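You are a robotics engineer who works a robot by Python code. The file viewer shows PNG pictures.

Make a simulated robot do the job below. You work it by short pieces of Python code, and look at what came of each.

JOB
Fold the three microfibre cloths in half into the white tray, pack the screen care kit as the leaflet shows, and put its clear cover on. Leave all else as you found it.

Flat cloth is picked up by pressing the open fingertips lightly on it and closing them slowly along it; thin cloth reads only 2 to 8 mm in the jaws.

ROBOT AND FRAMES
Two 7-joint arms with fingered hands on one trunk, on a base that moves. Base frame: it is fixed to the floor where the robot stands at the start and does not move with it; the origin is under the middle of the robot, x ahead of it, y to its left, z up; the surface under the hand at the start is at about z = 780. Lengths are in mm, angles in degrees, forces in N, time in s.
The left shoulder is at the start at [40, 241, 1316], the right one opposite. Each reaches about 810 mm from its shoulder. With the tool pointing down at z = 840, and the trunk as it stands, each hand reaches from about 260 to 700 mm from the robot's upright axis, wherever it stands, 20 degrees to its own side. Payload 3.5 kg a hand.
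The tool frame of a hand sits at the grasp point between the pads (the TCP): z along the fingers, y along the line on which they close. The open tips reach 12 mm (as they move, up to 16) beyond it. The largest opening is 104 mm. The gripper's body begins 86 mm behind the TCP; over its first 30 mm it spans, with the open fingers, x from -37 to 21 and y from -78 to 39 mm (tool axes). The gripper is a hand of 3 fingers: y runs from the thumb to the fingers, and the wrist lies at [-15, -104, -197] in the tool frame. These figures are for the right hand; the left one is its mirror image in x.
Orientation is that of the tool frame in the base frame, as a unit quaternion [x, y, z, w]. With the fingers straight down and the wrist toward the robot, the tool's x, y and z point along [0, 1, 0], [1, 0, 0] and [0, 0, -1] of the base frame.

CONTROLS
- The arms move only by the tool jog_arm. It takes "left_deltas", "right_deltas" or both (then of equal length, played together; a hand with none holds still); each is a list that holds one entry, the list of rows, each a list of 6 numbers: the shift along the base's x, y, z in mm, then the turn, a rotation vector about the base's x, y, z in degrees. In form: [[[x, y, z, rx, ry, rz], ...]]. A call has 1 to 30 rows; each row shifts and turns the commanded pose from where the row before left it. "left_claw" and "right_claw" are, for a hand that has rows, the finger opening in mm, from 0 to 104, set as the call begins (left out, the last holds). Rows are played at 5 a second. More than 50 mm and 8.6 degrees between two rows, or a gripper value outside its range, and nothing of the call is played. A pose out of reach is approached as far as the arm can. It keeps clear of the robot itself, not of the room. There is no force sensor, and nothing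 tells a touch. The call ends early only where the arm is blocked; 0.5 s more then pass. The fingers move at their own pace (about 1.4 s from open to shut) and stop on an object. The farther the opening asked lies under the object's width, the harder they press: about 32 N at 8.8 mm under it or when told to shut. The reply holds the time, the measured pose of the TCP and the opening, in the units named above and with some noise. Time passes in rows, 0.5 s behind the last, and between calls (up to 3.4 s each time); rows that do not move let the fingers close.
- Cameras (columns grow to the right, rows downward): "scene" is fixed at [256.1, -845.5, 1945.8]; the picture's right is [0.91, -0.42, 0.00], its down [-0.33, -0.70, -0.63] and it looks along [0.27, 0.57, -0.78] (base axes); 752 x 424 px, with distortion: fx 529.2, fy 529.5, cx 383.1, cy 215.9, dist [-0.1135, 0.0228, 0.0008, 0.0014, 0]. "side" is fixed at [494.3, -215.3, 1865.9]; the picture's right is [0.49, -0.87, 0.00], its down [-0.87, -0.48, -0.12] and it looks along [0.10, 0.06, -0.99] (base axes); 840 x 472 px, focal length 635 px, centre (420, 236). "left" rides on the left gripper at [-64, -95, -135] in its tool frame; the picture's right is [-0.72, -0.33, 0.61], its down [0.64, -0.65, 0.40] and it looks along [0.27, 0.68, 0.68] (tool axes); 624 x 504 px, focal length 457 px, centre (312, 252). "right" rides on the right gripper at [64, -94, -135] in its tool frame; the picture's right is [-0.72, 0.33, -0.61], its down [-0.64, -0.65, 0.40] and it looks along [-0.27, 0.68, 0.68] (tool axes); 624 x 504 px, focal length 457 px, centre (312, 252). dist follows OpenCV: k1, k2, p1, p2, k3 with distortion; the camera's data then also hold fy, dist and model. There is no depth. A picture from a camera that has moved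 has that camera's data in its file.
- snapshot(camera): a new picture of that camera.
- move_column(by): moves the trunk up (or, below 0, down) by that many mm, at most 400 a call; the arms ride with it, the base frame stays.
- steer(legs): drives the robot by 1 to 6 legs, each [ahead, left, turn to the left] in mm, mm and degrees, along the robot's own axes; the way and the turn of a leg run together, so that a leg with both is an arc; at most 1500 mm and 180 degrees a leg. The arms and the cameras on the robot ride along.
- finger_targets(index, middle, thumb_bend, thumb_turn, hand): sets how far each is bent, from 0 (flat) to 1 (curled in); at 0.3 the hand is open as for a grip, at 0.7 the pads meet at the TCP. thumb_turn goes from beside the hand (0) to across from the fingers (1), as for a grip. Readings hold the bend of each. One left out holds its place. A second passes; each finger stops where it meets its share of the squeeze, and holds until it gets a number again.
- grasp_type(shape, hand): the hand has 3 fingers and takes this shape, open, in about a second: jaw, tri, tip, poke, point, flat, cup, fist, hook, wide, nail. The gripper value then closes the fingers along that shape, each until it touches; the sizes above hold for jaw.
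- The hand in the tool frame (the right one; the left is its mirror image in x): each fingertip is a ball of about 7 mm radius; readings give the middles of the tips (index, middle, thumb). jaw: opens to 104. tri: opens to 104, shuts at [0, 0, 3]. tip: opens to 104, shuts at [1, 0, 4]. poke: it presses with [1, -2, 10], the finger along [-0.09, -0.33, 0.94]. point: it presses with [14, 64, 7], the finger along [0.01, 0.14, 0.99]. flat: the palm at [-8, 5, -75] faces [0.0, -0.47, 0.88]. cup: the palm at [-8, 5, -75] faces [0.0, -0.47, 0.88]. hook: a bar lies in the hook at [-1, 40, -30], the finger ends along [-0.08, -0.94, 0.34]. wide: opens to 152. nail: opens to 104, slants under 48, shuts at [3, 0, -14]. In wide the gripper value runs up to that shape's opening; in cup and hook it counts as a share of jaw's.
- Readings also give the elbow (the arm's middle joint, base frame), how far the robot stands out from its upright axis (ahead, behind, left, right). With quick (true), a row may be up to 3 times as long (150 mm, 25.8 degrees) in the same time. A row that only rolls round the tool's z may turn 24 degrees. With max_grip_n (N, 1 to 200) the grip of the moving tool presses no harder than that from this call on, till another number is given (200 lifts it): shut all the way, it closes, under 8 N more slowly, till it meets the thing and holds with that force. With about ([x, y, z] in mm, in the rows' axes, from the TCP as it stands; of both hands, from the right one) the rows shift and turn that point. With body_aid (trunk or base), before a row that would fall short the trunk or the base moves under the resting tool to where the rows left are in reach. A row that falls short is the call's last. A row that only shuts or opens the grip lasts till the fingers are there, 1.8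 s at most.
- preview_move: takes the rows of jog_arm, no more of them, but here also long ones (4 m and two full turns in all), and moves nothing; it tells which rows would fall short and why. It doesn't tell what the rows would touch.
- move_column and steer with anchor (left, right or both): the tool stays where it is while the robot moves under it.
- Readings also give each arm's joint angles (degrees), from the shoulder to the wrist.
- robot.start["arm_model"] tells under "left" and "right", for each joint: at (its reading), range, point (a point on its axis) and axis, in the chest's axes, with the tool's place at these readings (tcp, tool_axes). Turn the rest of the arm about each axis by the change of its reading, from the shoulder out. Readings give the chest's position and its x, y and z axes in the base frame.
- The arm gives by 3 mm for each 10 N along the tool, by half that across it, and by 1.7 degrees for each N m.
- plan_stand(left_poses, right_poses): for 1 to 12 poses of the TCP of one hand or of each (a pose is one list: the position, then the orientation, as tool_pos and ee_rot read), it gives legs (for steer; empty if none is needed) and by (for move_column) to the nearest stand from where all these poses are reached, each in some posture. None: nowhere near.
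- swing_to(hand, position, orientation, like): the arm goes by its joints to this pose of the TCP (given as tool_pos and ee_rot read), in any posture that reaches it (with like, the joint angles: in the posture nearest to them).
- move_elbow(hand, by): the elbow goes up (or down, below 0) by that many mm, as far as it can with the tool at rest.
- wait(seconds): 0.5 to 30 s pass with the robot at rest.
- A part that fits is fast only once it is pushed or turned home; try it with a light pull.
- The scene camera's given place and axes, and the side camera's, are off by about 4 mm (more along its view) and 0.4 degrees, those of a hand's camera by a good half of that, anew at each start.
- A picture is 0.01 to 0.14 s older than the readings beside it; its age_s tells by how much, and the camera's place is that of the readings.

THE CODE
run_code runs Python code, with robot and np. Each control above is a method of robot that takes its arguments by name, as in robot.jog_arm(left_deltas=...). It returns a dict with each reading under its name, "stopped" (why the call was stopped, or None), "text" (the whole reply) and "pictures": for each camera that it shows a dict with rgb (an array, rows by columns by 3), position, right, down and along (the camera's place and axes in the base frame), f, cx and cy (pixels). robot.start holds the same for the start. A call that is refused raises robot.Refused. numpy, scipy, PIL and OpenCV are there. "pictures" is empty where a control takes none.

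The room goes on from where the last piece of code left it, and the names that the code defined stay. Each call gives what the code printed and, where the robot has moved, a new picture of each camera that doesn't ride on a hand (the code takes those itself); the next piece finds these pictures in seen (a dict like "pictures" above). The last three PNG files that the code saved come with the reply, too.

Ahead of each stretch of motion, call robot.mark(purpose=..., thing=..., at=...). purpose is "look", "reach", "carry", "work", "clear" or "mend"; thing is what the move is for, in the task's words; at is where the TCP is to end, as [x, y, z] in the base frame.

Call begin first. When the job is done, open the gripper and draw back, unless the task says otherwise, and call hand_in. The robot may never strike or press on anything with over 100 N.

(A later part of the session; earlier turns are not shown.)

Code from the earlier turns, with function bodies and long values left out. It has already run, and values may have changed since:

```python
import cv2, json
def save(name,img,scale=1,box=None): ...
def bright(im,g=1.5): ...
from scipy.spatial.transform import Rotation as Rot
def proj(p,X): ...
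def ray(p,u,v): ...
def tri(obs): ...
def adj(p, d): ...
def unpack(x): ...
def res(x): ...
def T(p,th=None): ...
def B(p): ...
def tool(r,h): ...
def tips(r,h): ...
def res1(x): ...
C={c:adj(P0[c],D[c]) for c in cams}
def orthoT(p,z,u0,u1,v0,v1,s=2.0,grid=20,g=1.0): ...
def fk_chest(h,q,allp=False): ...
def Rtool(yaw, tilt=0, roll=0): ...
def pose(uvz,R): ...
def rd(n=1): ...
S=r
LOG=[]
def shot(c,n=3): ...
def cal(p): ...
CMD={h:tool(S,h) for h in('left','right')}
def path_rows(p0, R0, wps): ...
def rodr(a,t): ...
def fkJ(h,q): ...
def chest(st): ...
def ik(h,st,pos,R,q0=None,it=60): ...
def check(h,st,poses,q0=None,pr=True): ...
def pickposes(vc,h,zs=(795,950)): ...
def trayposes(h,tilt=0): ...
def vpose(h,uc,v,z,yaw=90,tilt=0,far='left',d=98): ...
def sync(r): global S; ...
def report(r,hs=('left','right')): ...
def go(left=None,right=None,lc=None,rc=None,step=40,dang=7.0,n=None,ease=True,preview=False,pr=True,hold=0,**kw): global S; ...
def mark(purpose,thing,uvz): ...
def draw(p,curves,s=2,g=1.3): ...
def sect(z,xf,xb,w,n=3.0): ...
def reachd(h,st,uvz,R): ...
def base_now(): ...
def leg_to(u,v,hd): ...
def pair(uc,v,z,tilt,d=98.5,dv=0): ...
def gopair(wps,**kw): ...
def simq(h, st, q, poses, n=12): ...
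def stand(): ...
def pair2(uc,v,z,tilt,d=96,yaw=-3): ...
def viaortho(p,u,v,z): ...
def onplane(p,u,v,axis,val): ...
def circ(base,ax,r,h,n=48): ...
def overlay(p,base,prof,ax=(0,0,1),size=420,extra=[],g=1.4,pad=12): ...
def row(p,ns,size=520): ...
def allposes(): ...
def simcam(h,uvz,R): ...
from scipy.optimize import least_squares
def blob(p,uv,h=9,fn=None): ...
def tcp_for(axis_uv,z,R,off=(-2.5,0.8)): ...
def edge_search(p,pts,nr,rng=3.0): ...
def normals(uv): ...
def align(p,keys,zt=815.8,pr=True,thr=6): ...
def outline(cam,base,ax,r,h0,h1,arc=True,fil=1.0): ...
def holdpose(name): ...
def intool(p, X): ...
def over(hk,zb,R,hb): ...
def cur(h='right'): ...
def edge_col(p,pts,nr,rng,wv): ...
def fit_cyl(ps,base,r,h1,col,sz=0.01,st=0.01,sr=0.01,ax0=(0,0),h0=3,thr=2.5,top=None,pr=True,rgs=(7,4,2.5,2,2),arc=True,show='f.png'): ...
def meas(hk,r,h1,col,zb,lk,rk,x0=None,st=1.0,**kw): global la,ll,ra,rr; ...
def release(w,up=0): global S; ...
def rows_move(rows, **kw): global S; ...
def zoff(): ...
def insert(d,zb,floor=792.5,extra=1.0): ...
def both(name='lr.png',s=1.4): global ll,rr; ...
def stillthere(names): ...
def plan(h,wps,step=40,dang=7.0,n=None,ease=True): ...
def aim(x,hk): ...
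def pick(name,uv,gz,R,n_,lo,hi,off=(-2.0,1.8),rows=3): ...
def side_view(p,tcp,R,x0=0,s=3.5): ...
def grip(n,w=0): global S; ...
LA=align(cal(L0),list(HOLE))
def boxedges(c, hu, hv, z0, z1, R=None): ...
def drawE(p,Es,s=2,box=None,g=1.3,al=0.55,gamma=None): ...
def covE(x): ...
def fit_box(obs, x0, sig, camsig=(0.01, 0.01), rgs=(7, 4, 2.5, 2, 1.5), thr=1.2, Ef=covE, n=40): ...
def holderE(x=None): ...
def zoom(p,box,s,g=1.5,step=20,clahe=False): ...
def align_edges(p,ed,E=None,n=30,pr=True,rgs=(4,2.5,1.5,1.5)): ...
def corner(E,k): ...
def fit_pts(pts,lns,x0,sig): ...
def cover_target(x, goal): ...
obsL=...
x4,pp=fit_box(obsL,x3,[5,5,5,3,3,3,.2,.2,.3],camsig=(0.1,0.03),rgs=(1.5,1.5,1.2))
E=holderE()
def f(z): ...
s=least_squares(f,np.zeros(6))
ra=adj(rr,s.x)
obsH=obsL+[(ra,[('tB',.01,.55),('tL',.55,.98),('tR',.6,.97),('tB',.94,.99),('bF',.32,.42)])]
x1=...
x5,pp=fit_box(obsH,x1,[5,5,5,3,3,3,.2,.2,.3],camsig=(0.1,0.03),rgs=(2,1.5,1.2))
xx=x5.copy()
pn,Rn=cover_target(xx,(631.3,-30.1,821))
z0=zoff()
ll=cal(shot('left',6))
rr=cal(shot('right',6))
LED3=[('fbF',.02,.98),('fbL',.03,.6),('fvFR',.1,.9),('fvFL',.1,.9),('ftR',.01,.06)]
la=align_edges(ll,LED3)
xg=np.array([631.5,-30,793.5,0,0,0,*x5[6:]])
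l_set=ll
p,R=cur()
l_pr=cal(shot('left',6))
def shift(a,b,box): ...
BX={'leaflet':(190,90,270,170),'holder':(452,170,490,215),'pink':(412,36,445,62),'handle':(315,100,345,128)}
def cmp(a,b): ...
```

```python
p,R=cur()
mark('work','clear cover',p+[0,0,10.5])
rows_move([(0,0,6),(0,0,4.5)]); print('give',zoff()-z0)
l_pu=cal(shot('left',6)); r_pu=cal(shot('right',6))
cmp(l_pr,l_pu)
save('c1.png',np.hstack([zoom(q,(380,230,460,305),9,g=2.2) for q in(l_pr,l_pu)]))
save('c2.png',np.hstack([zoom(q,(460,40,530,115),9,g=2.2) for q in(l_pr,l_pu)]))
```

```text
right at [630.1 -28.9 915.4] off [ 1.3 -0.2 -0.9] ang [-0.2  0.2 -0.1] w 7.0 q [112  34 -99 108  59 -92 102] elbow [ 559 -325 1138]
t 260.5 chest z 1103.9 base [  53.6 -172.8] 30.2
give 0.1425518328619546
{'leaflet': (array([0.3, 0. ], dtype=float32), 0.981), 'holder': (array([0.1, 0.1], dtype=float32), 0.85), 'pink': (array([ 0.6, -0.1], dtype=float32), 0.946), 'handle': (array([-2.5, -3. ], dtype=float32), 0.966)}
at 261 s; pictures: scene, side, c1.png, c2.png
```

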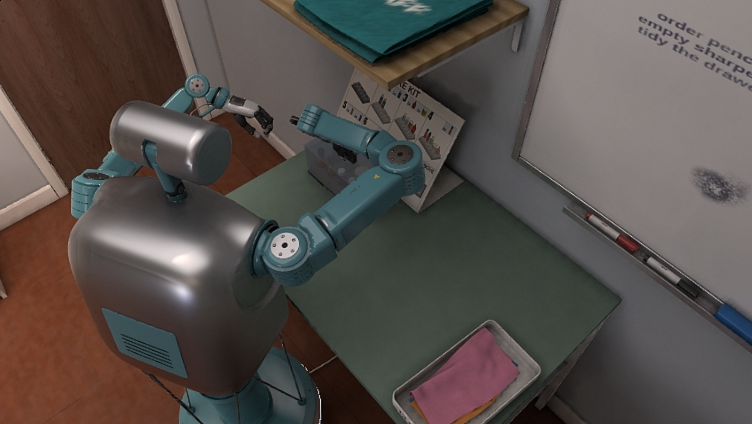

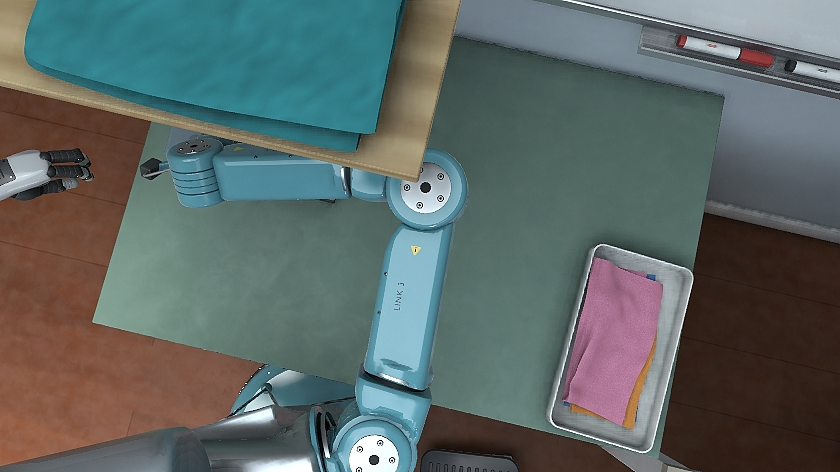

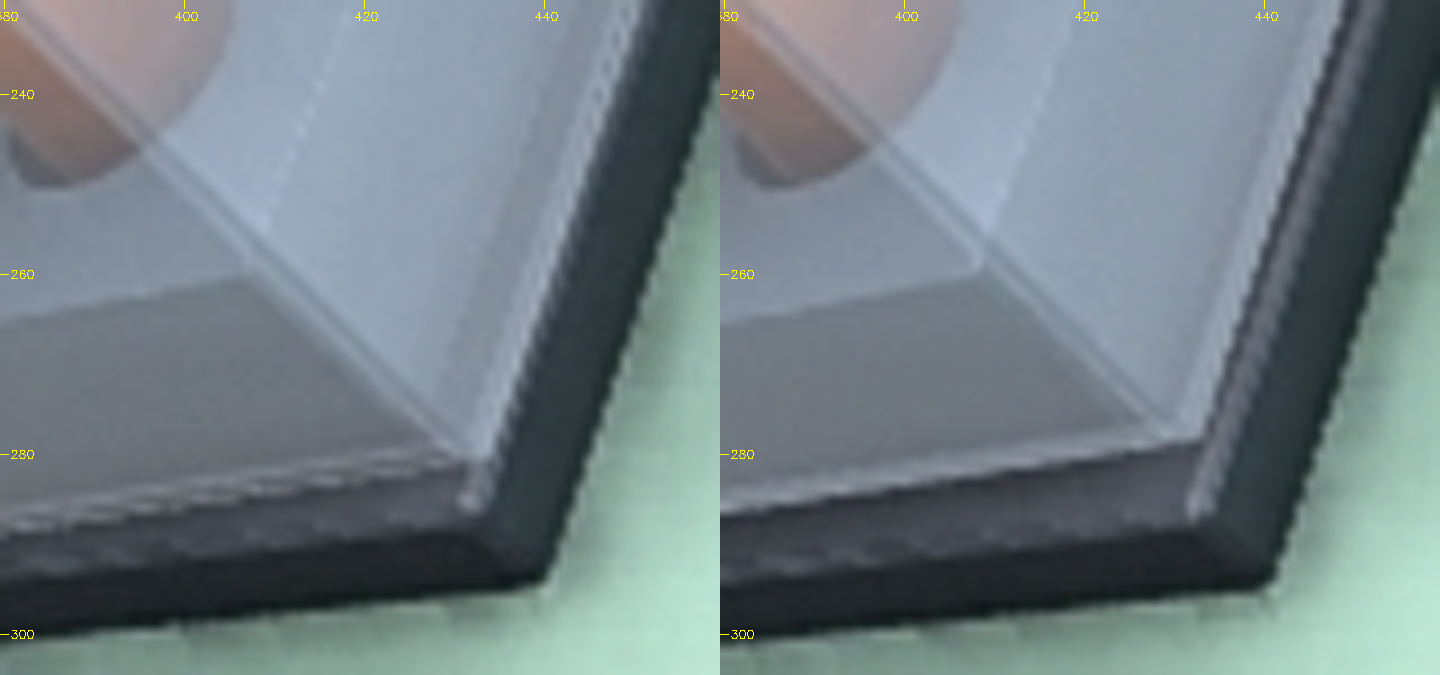

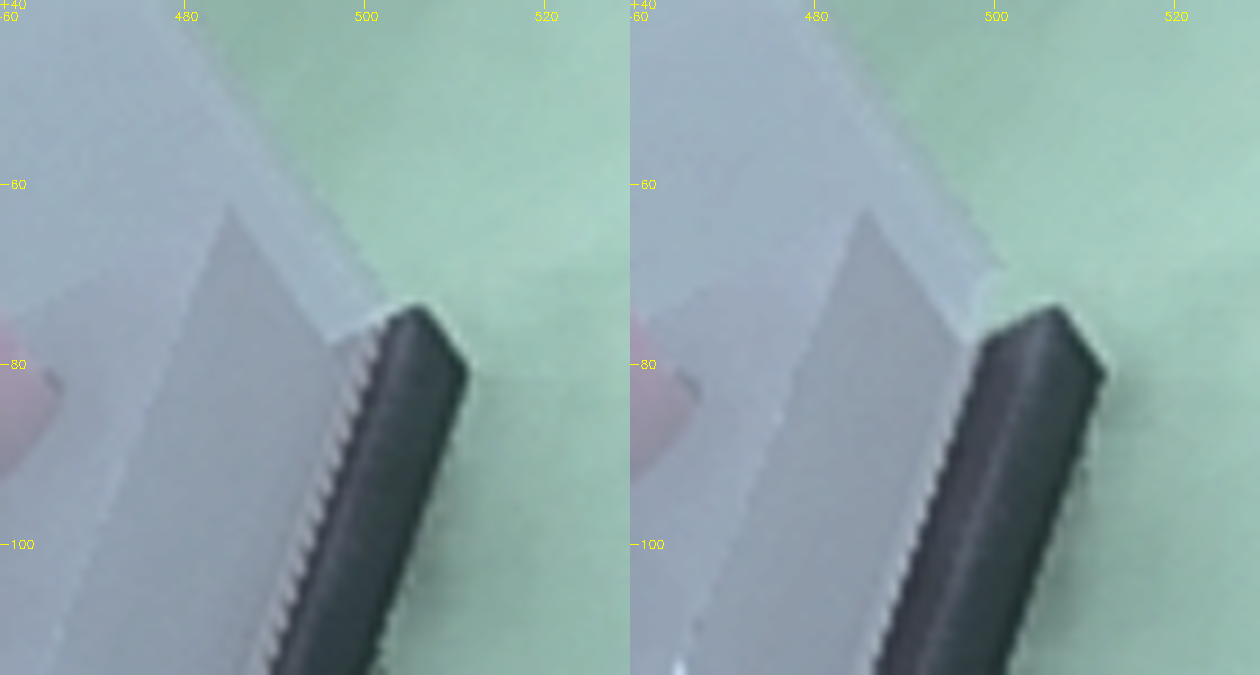

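```python
def holderE(x=None,fl=8.0):
    x=np.array([631.5,-30,0]) if x is None else x
    R=Rot.from_euler('z',x[2],degrees=True)
    E=boxedges((x[0],x[1],793.5),54.5,122.35,0,22.3,R); F=boxedges((x[0],x[1],780.5),54.5+fl,122.35+fl,0,13,R)
    return {**E,**{'f'+k:v for k,v in F.items()}}
# the left camera, tied to the empty-holder picture by the leaflet and the flange
def retie(p,ref=LA,refraw=None):
    g=lambda q:cv2.cvtColor(q['rgb'],cv2.COLOR_RGB2GRAY).astype(np.float32)
    A,Bm=g(ref),g(p); pts=[]; 
    for bx in[(60,100,150,160),(130,70,175,130),(195,95,250,135),(462,165,500,215),(420,285,450,303),(498,68,520,100),(455,405,520,440)]:
        M=np.eye(2,3,dtype=np.float32)
        try: cc,M=cv2.findTransformECC(A[bx[1]:bx[3],bx[0]:bx[2]],Bm[bx[1]:bx[3],bx[0]:bx[2]],M,cv2.MOTION_TRANSLATION,(3,200,1e-6),None,3)
        except Exception: continue
        c=np.array([(bx[0]+bx[2])/2,(bx[1]+bx[3])/2])
        if cc>0.95: pts.append((ref['position']+ray(ref,*c)*430,c+M[:,2]))
    q0=dict(ref); q0['rgb']=p['rgb']
    s=least_squares(lambda z:np.concatenate([(proj(adj(q0,z),X)[0]-uv) for X,uv in pts]+[z[:3]/1.0,z[3:]/0.3]),np.zeros(6),loss='soft_l1',f_scale=0.3)
    print('retie',len(pts),np.round(s.x,2),'res %.2f'%np.abs(s.fun[:-6]).max()); return adj(q0,s.x)
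EDL=[('vFR',.05,.7),('tB',.12,.4),('tB',.85,.99),('tR',.25,.95),('bF',.02,.98),('bL',.03,.55),('vFL',.55,.97)]
for q,z in((l_pr,793.5),(l_pu,797)):
    lt=retie(q); xq,pp=fit_box([(lt,EDL)],[630,-31.5,z,0,0,0,*x5[6:]],[3,3,3,1,1,1,.1,.1,.1],rgs=(2.5,1.5,1.2))
    save('c%d.png'%(1 if z<795 else 2),drawE(lt,[covE(xq),holderE()],s=3.2,box=(220,0,540,320),g=1.6,al=0.45))
```

```text
retie 5 [-0.   0.1  0.1 -0.1 -0.   0.1] res 1.84
box [631.06, -31.06, 792.34, 0.04, 0.29, 0.84, 60.09, 127.5, 106.33] n 263 med 0.20
  left [0.0, -0.0, -0.0, 0.0, 0.0, 0.0] {'vFR': (36, 0.5), 'tB': (27, 1.1), 'tR': (40, 0.1), 'bF': (40, 0.2), 'bL': (40, 0.2), 'vFL': (40, 0.1)}
retie 5 [-0.1  0.1  0.  -0.1 -0.1  0.1] res 0.50
box [630.9, -31.57, 796.14, -0.49, -0.17, 0.8, 60.08, 127.5, 106.32] n 259 med 0.14
  left [-0.0, -0.0, -0.0, 0.0, 0.0, 0.0] {'vFR': (34, 0.3), 'tB': (28, 0.6), 'tR': (37, 0.1), 'bF': (40, 0.1), 'bL': (40, 0.1), 'vFL': (40, 0.1)}
at 261 s; pictures: c1.png, c2.png
```

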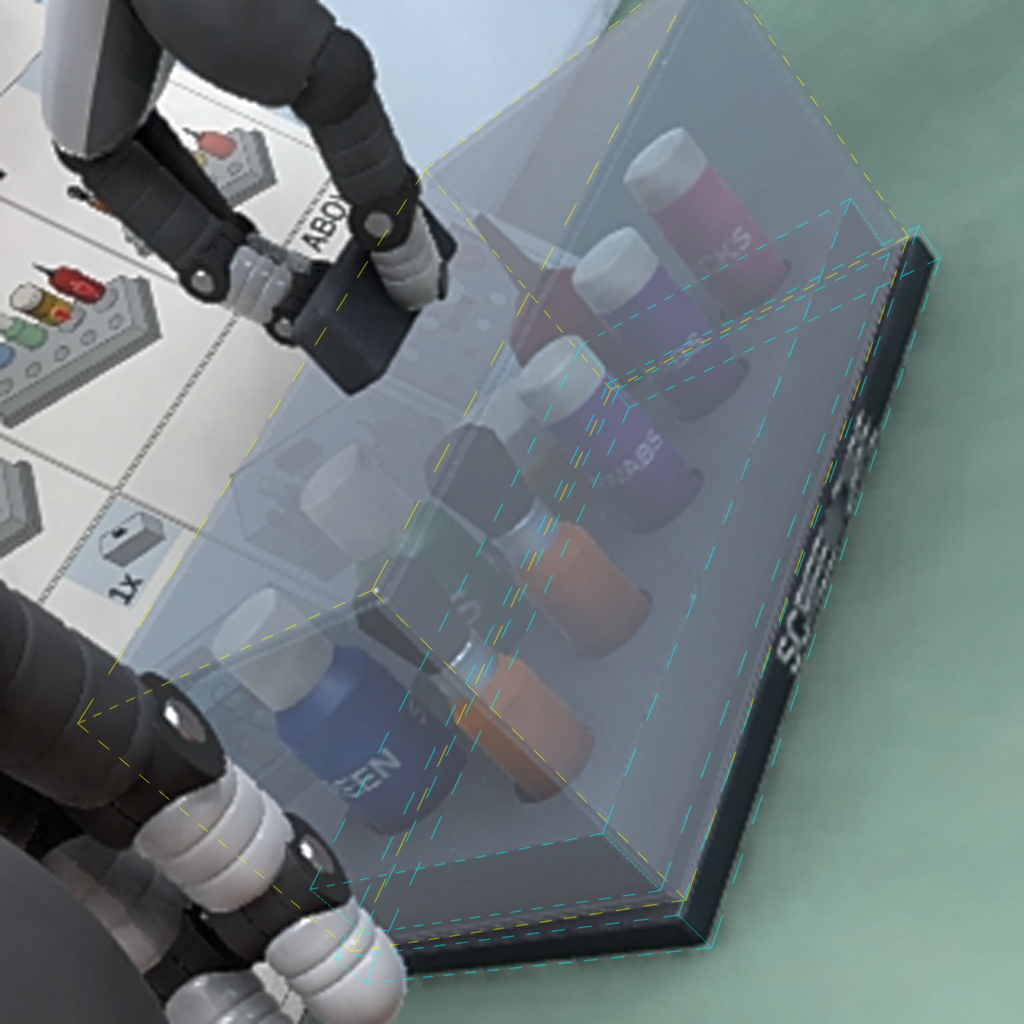

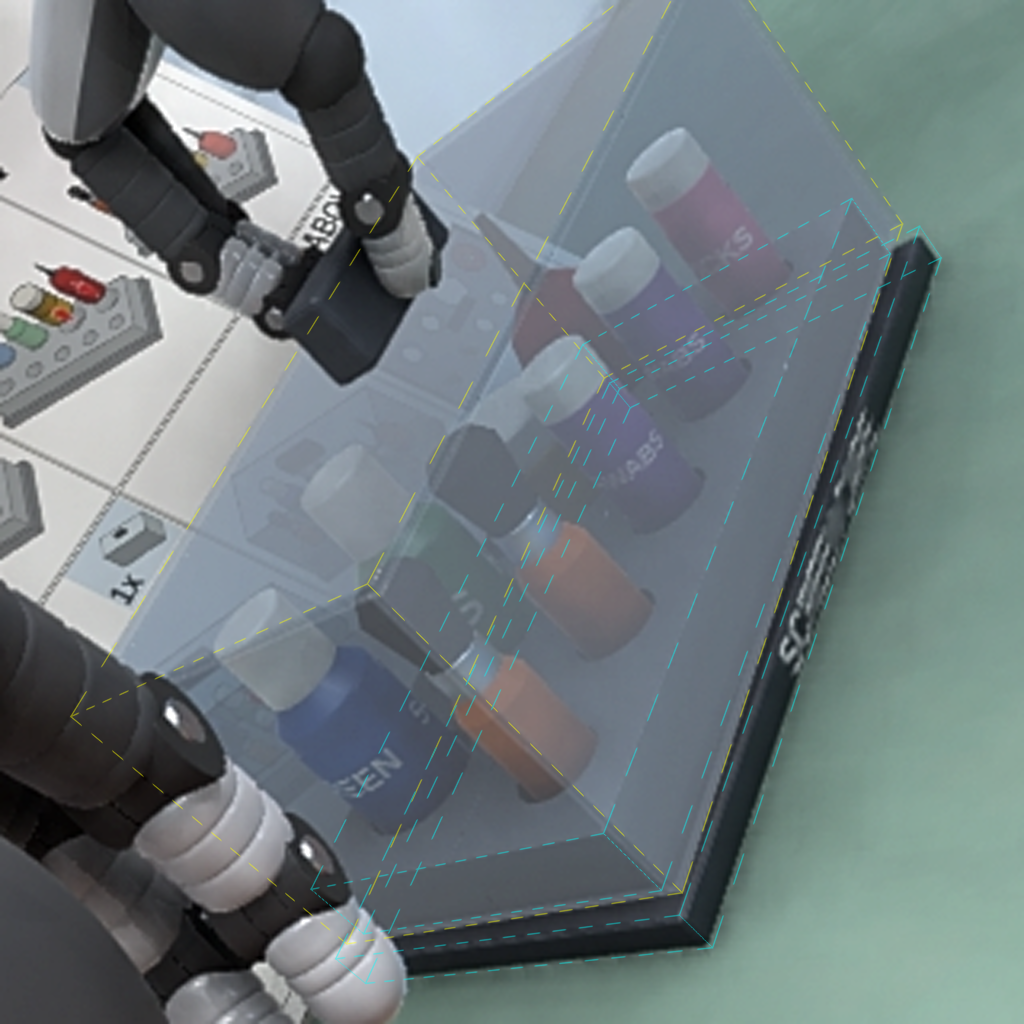

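```python
xx=xq.copy(); xx[3:6]=[-0.25,0,0.7]
pn,Rn=cover_target(xx,(631.4,-30.1,818.5))
mark('work','clear cover',pn-[0,0,36])
go(right=[(pn,Rn),(pn-[0,0,9],Rn)],n=5,ease=False)
print('give',zoff()-z0)
assert zoff()-z0<2.5
lt=retie(cal(shot('left',5))); xq2,pp=fit_box([(lt,EDL)],[631.4,-30.1,809.5,0,0,0,*x5[6:]],[3,3,3,1,1,1,.1,.1,.1],rgs=(2.5,1.5,1.2))
save('c1.png',drawE(lt,[covE(xq2),holderE(fl=7)],s=3.2,box=(220,0,540,320),g=1.6,al=0.45))
```

```text
right at [630.9 -27.8 929.4] off [ 1.5  0.  -0.2] ang [-0.1  0.5 -0. ] w 7.2 q [114  34 -99 108  61 -92 102] elbow [ 558 -323 1145]
t 261.9 chest z 1103.4 base [  53.6 -172.8] 30.2
give 0.7702623072325423
retie 6 [-0.1  0.2  0.1 -0.1 -0.   0.1] res 1.92
box [632.35, -28.41, 809.53, 0.63, 0.1, 0.42, 60.12, 127.47, 106.35] n 265 med 0.25
  left [0.0, -0.0, 0.0, 0.0, 0.0, -0.0] {'vFR': (35, 0.2), 'tB': (40, 0.7), 'tR': (31, 0.2), 'bF': (40, 0.6), 'bL': (40, 0.2), 'vFL': (39, 0.2)}
at 262 s; pictures: scene, side, c1.png
```

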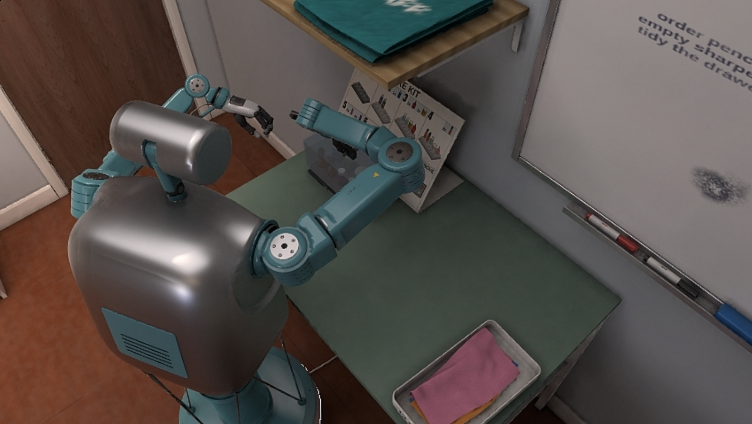

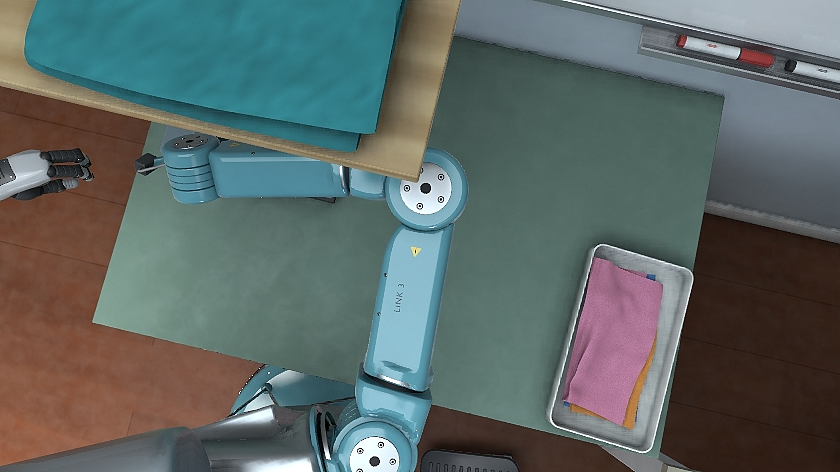

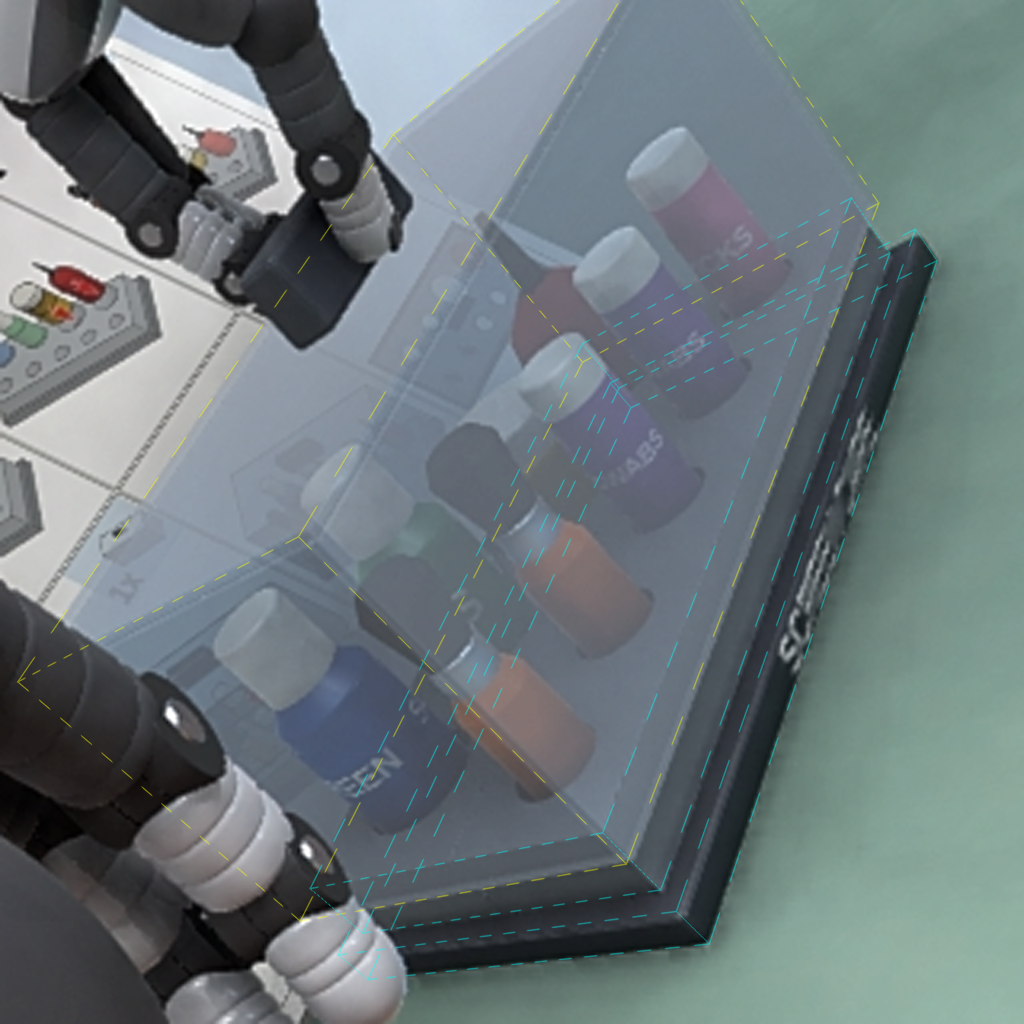

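```python
p,R=cur()
mark('work','clear cover',p-[0,0,17])
rows_move([(-0.5,-0.9,-8),(0,0,-7),(0,0,-5),(0,0,-5),(0,0,-4),(0,0,0),(0,0,0)]); print('give',zoff()-z0)
l_pr2=cal(shot('left',6)); lt=retie(l_pr2); xq3,pp=fit_box([(lt,EDL)],[631.4,-30.1,792.5,0,0,0,*x5[6:]],[3,3,3,1,1,1,.1,.1,.1],rgs=(2.5,1.5,1.2))
zc=S['right_tool_pos'][2]; up=913.0+2.5-CMD['right'][0][2]; print(up)
rows_move([(0,0,up*0.6),(0,0,up*0.25),(0,0,up*0.15)]); print('give',zoff()-z0)
l_pu2=cal(shot('left',6)); cmp(l_pr2,l_pu2)
save('c1.png',np.hstack([zoom(q,(380,230,460,305),9,g=2.2) for q in(l_pr2,l_pu2)]))
save('c2.png',np.hstack([zoom(q,(460,40,530,115),9,g=2.2) for q in(l_pr2,l_pu2)]))
```

```text
right at [630.6 -28.4 910.7] off [ 1.8  0.3 10.1] ang [ 0.7  0.1 -0.2] w 7.6 q [ 112   34 -100  108   58  -91  104] elbow [ 559 -323 1135]
t 263.4 chest z 1104.5 base [  53.5 -172.9] 30.2
give 11.07026230723261
retie 5 [ 0.1 -0.1 -0.6  0.   0.1  0. ] res 0.21
box [632.28, -30.89, 791.52, -0.28, 0.13, 0.03, 60.07, 127.47, 106.37] n 263 med 0.23
  left [-0.0, -0.0, -0.0, 0.0, -0.0, 0.0] {'vFR': (40, 0.2), 'tB': (30, 0.9), 'tR': (40, 0.2), 'bF': (33, 1.3), 'bL': (40, 0.2), 'vFL': (40, 0.2)}
14.850865665251717
right at [629.6 -28.5 914.2] off [ 0.8  0.2 -1.3] ang [ 0.1  0.3 -0. ] w 7.5 q [112  34 -99 108  59 -92 103] elbow [ 558 -324 1136]
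t 264.3 chest z 1104.3 base [  53.6 -172.8] 30.2
give -0.28060335801910696
{'leaflet': (array([ 0.7, -1. ], dtype=float32), 0.996), 'holder': (array([ 0.8, -0.9], dtype=float32), 0.863), 'pink': (array([ 1.1, -1.1], dtype=float32), 0.935), 'handle': (array([-0.9, -3.3], dtype=float32), 0.994)}
at 264 s; pictures: scene, side, c1.png, c2.png
```

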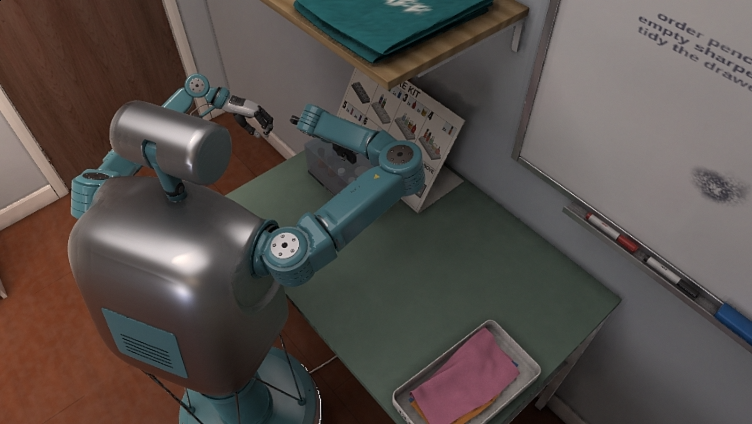

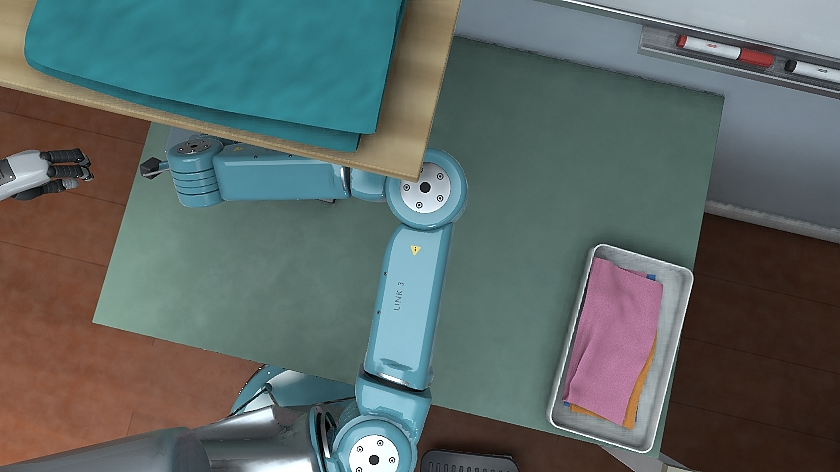

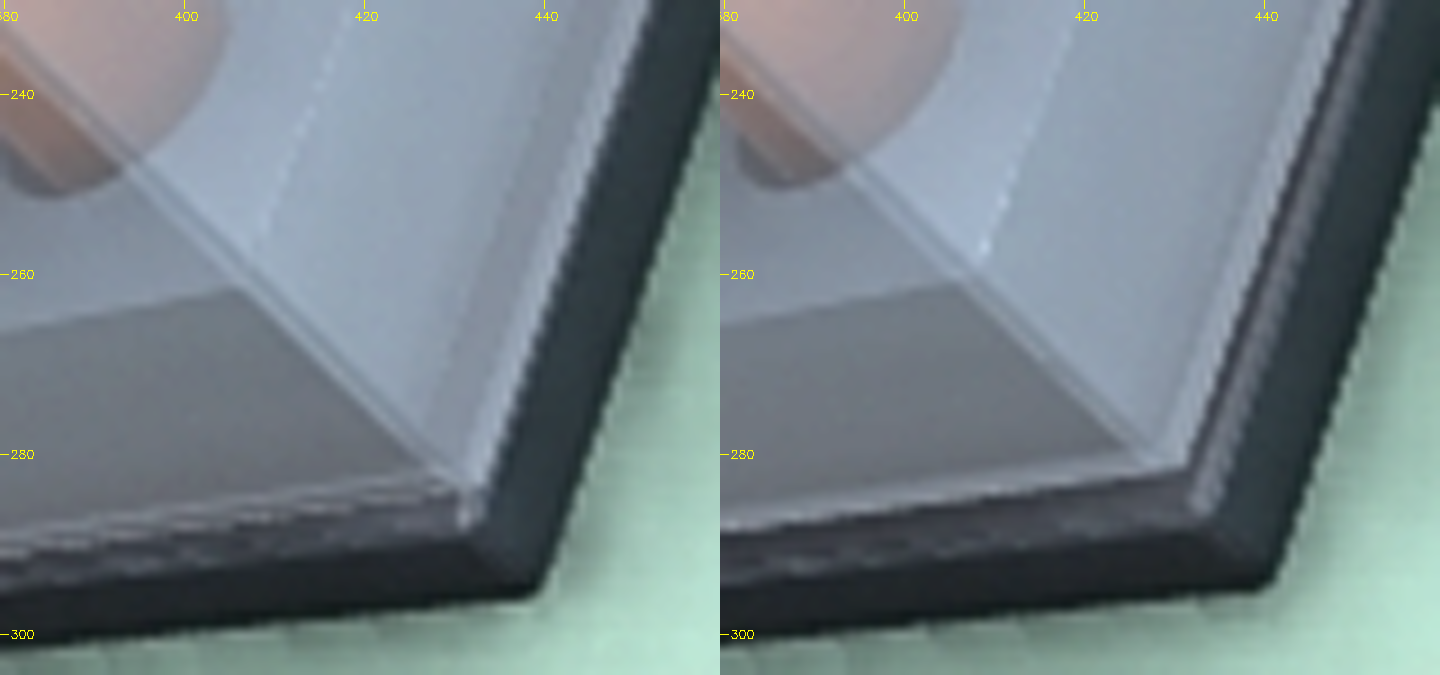

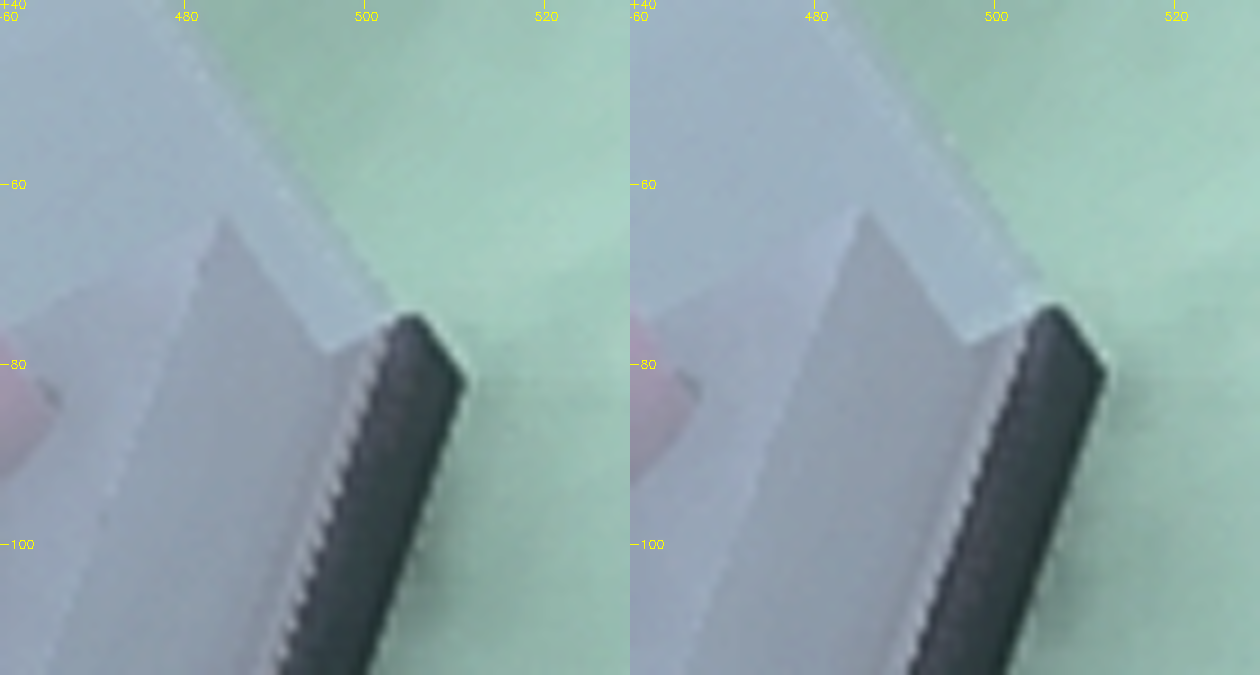

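```python
p,R=cur()
mark('work','clear cover',p-[0,0,7])
rows_move([(0,0,-4),(0,0,-3.5)]); print('give',zoff()-z0)
p,R=cur(); end=np.array([615.,-340,1000])
mark('clear','clear cover',end)
release(45,up=3)
p,R=cur()
go(right=[(p+[0,0,55],R),((620,-140,995),Rtool(8)),(end,Rtool(20))],left=[((455,262,930),Rtool(-46,20))],rc=70,lc=70,step=36)
ll=cal(shot('left',6)); sc=cal(shot('scene',6)); sd=cal(shot('side',6))
save('c1.png',zoom(ll,(230,20,560,330),3.6,g=1.5))
save('c2.png',np.hstack([zoom(sc,(295,120,425,235),6,g=1.8),cv2.resize(zoom(sd,(170,110,360,225),5,g=1.1),(1140,690))]))
```

```text
right at [628.9 -28.8 911.2] off [ 0.1 -0.1  3.2] ang [ 0.2 -0.  -0. ] w 7.5 q [ 112   34 -100  108   58  -92  103] elbow [ 559 -326 1136]
t 264.9 chest z 1104.7 base [  53.5 -172.9] 30.2
give 4.219396641980893
left at [452.9 262.3 929. ] off [-2.1  0.3 -1. ] ang [-0.  -0.1  0.1] w 69.8 q [ 65  41 -33  89 100 -76 -45] elbow [ 93 348 970]
right at [ 616.5 -339.7  998.3] off [ 1.5  0.3 -1.7] ang [0.2 0.  0.1] w 69.0 q [129 102 -90 132  79 -84  39] elbow [ 382 -603 1084]
t 268.9 chest z 1102.6 base [  53.6 -172.8] 30.2
at 269 s; pictures: scene, side, c1.png, c2.png
```

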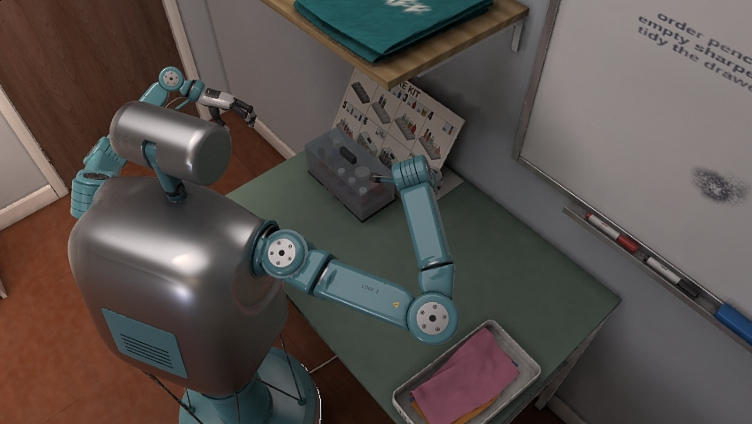

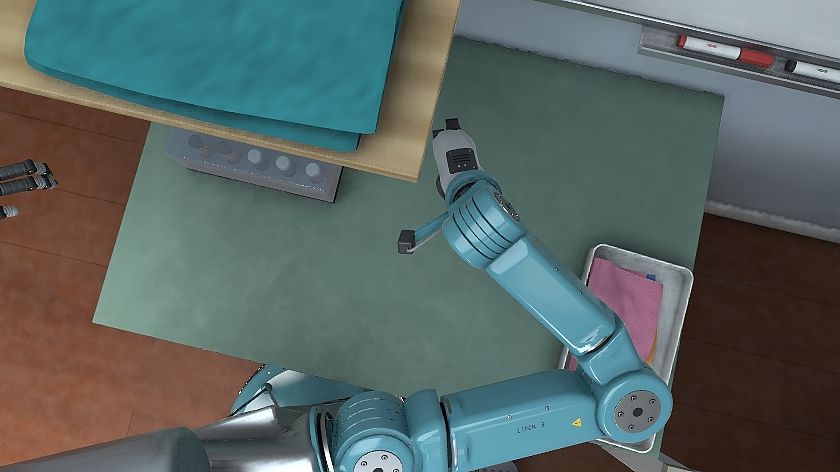

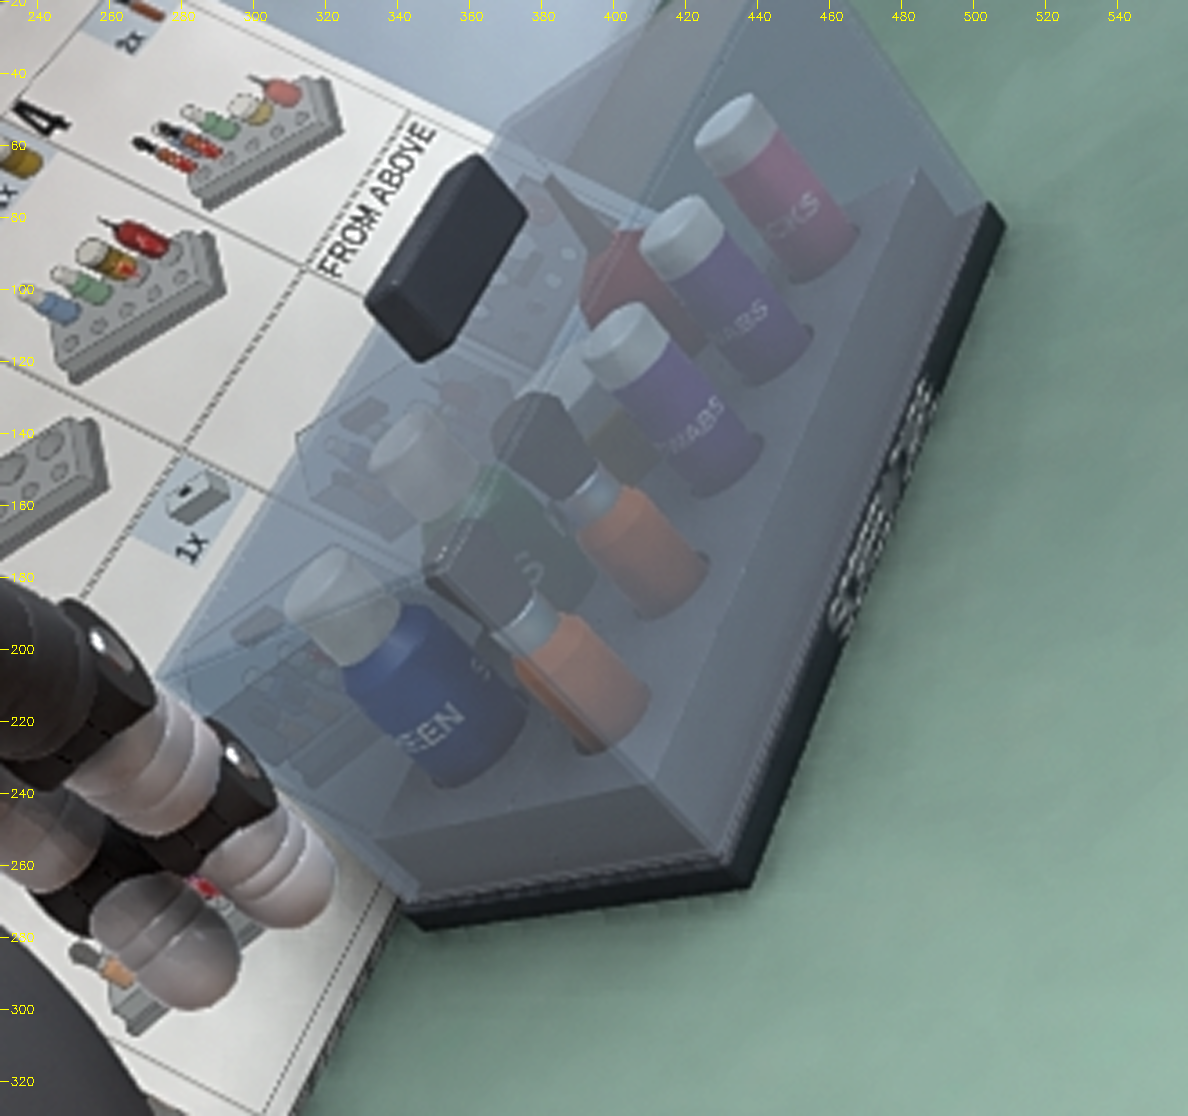

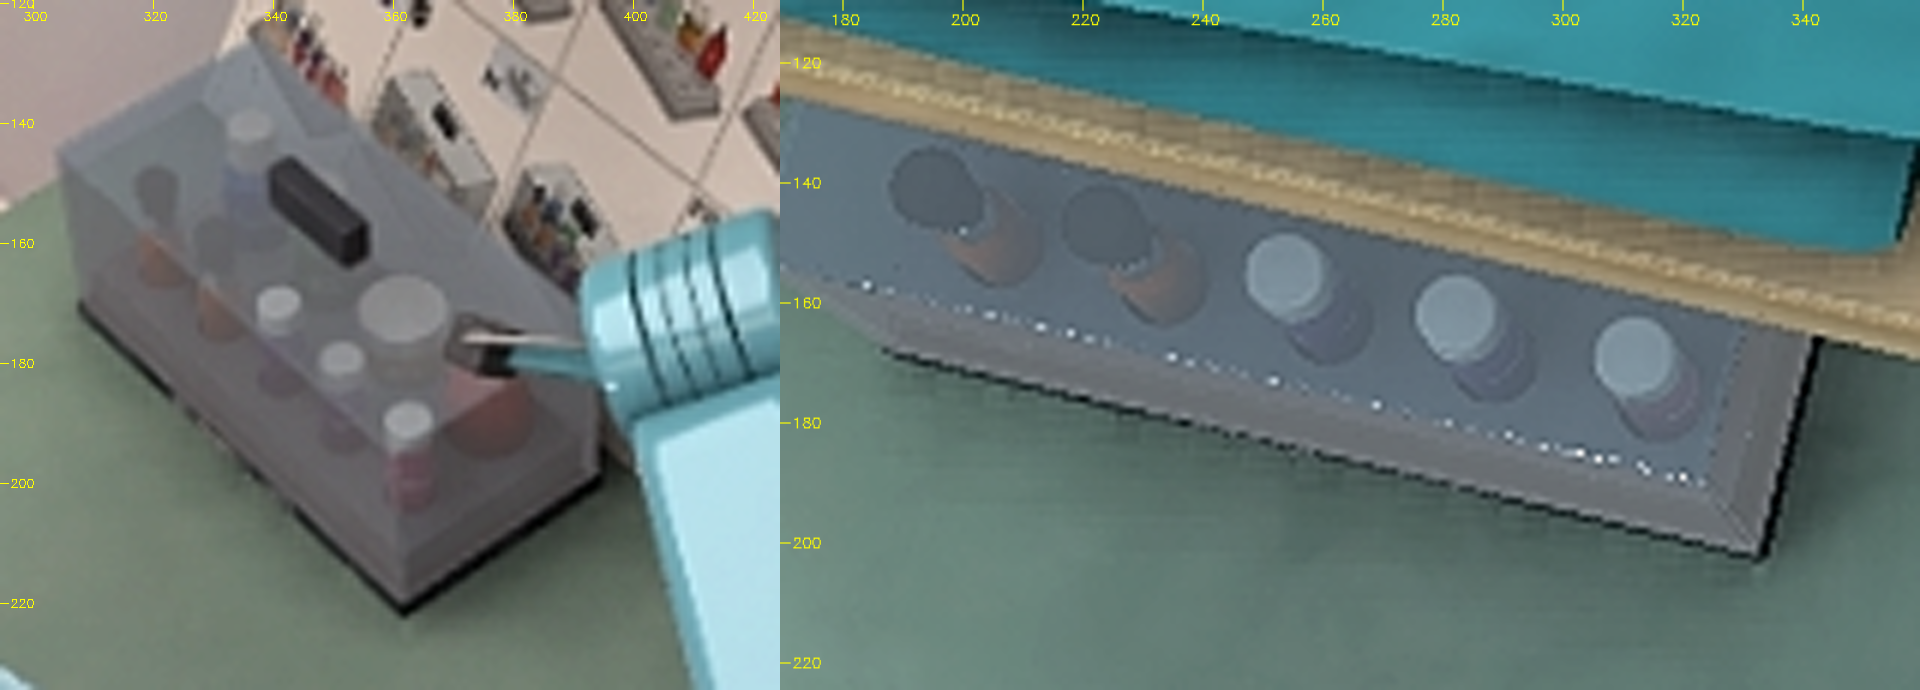

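```python
save('c1.png',np.vstack([np.hstack([bright(C['scene']['rgb'],1.3),bright(sc['rgb'],1.3)])]),1.2)
save('c2.png',np.hstack([C['side']['rgb'],sd['rgb']]),1.1)
tr=cal([q for q in LOG if q['cam']=='side'][-2])
save('c3.png',np.hstack([zoom(tr,(535,235,705,465),3.5,g=1.0),cv2.resize(zoom(sc,(385,310,550,424),5,g=1.5),(1165,805))]))
```

```text
at 269 s; pictures: c1.png, c2.png, c3.png
```

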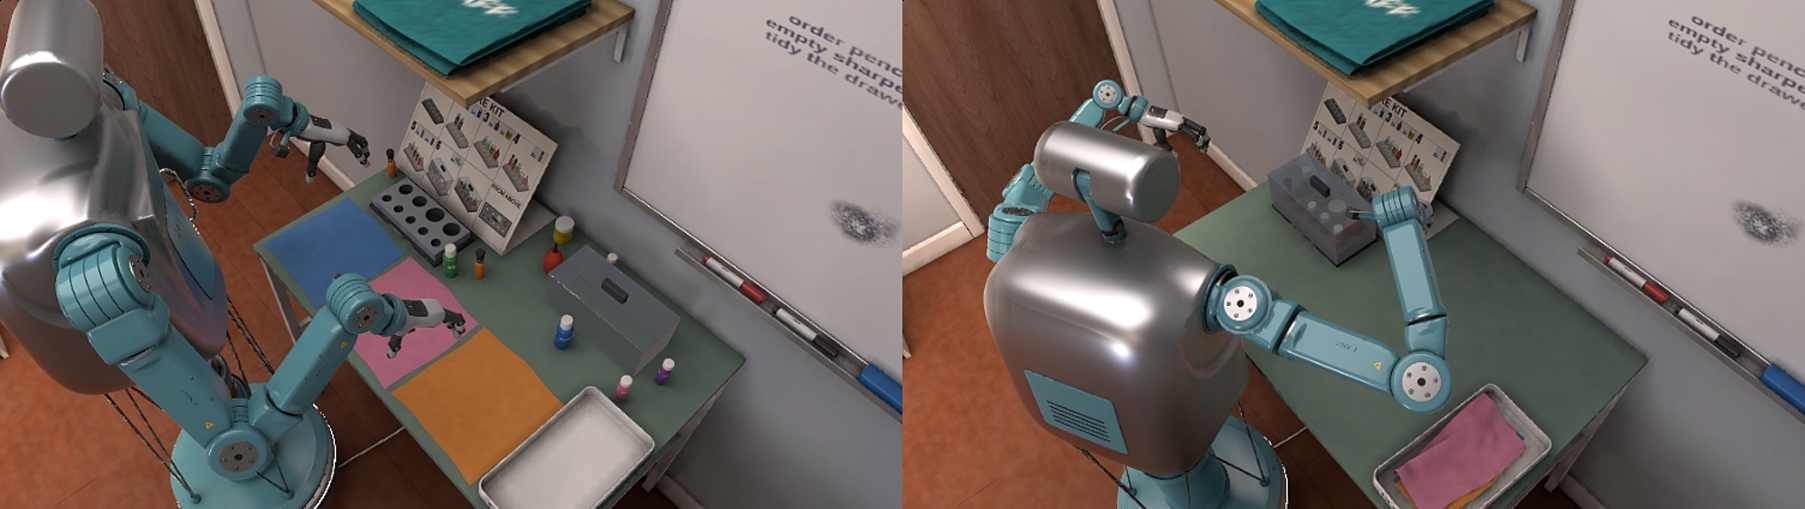

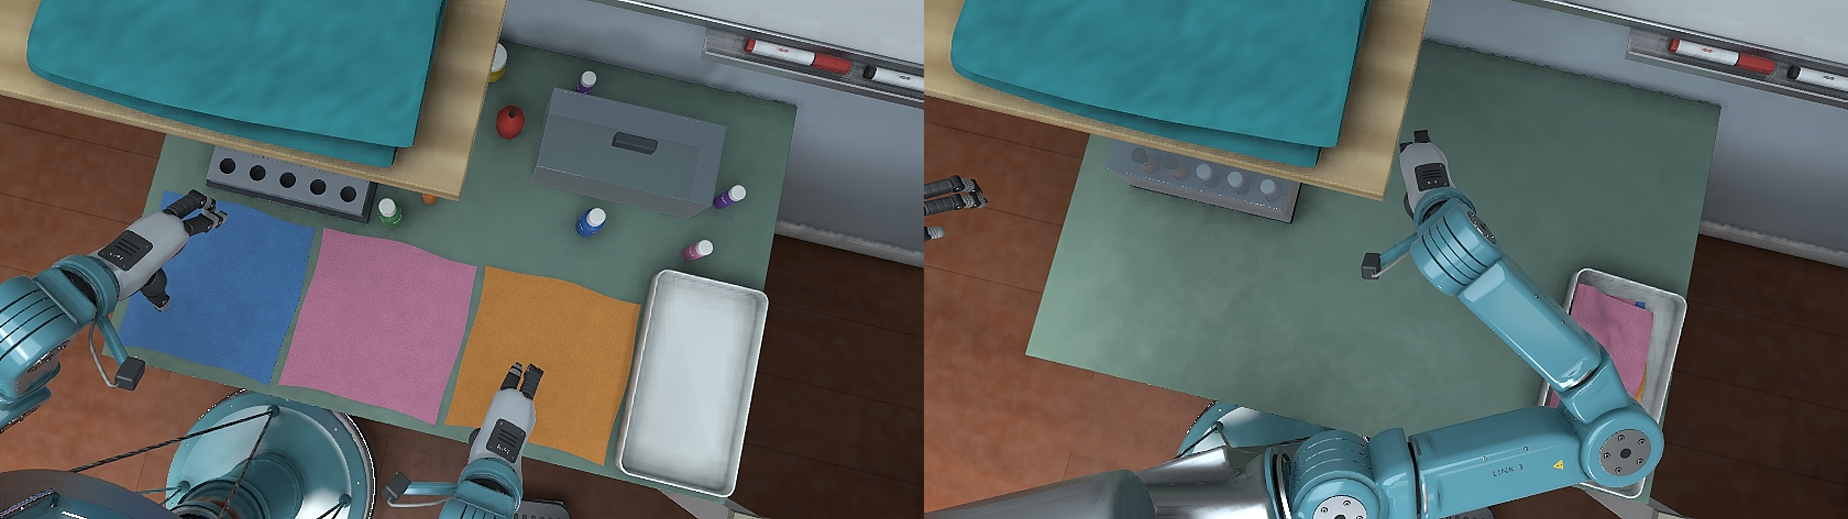

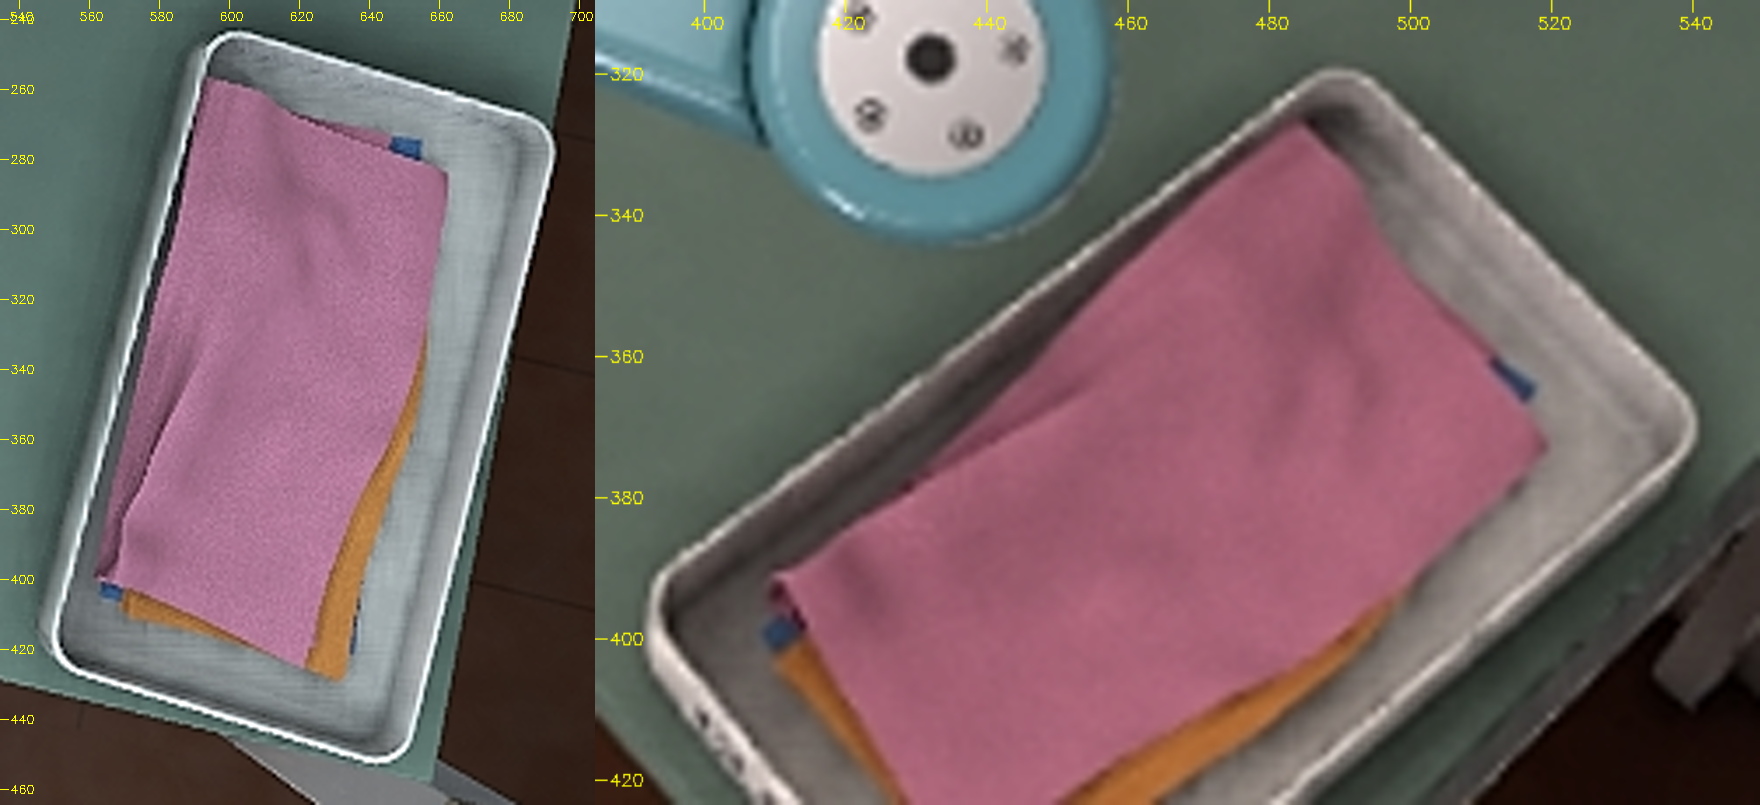

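Request:
hand_in()

```text
Handed in.
```

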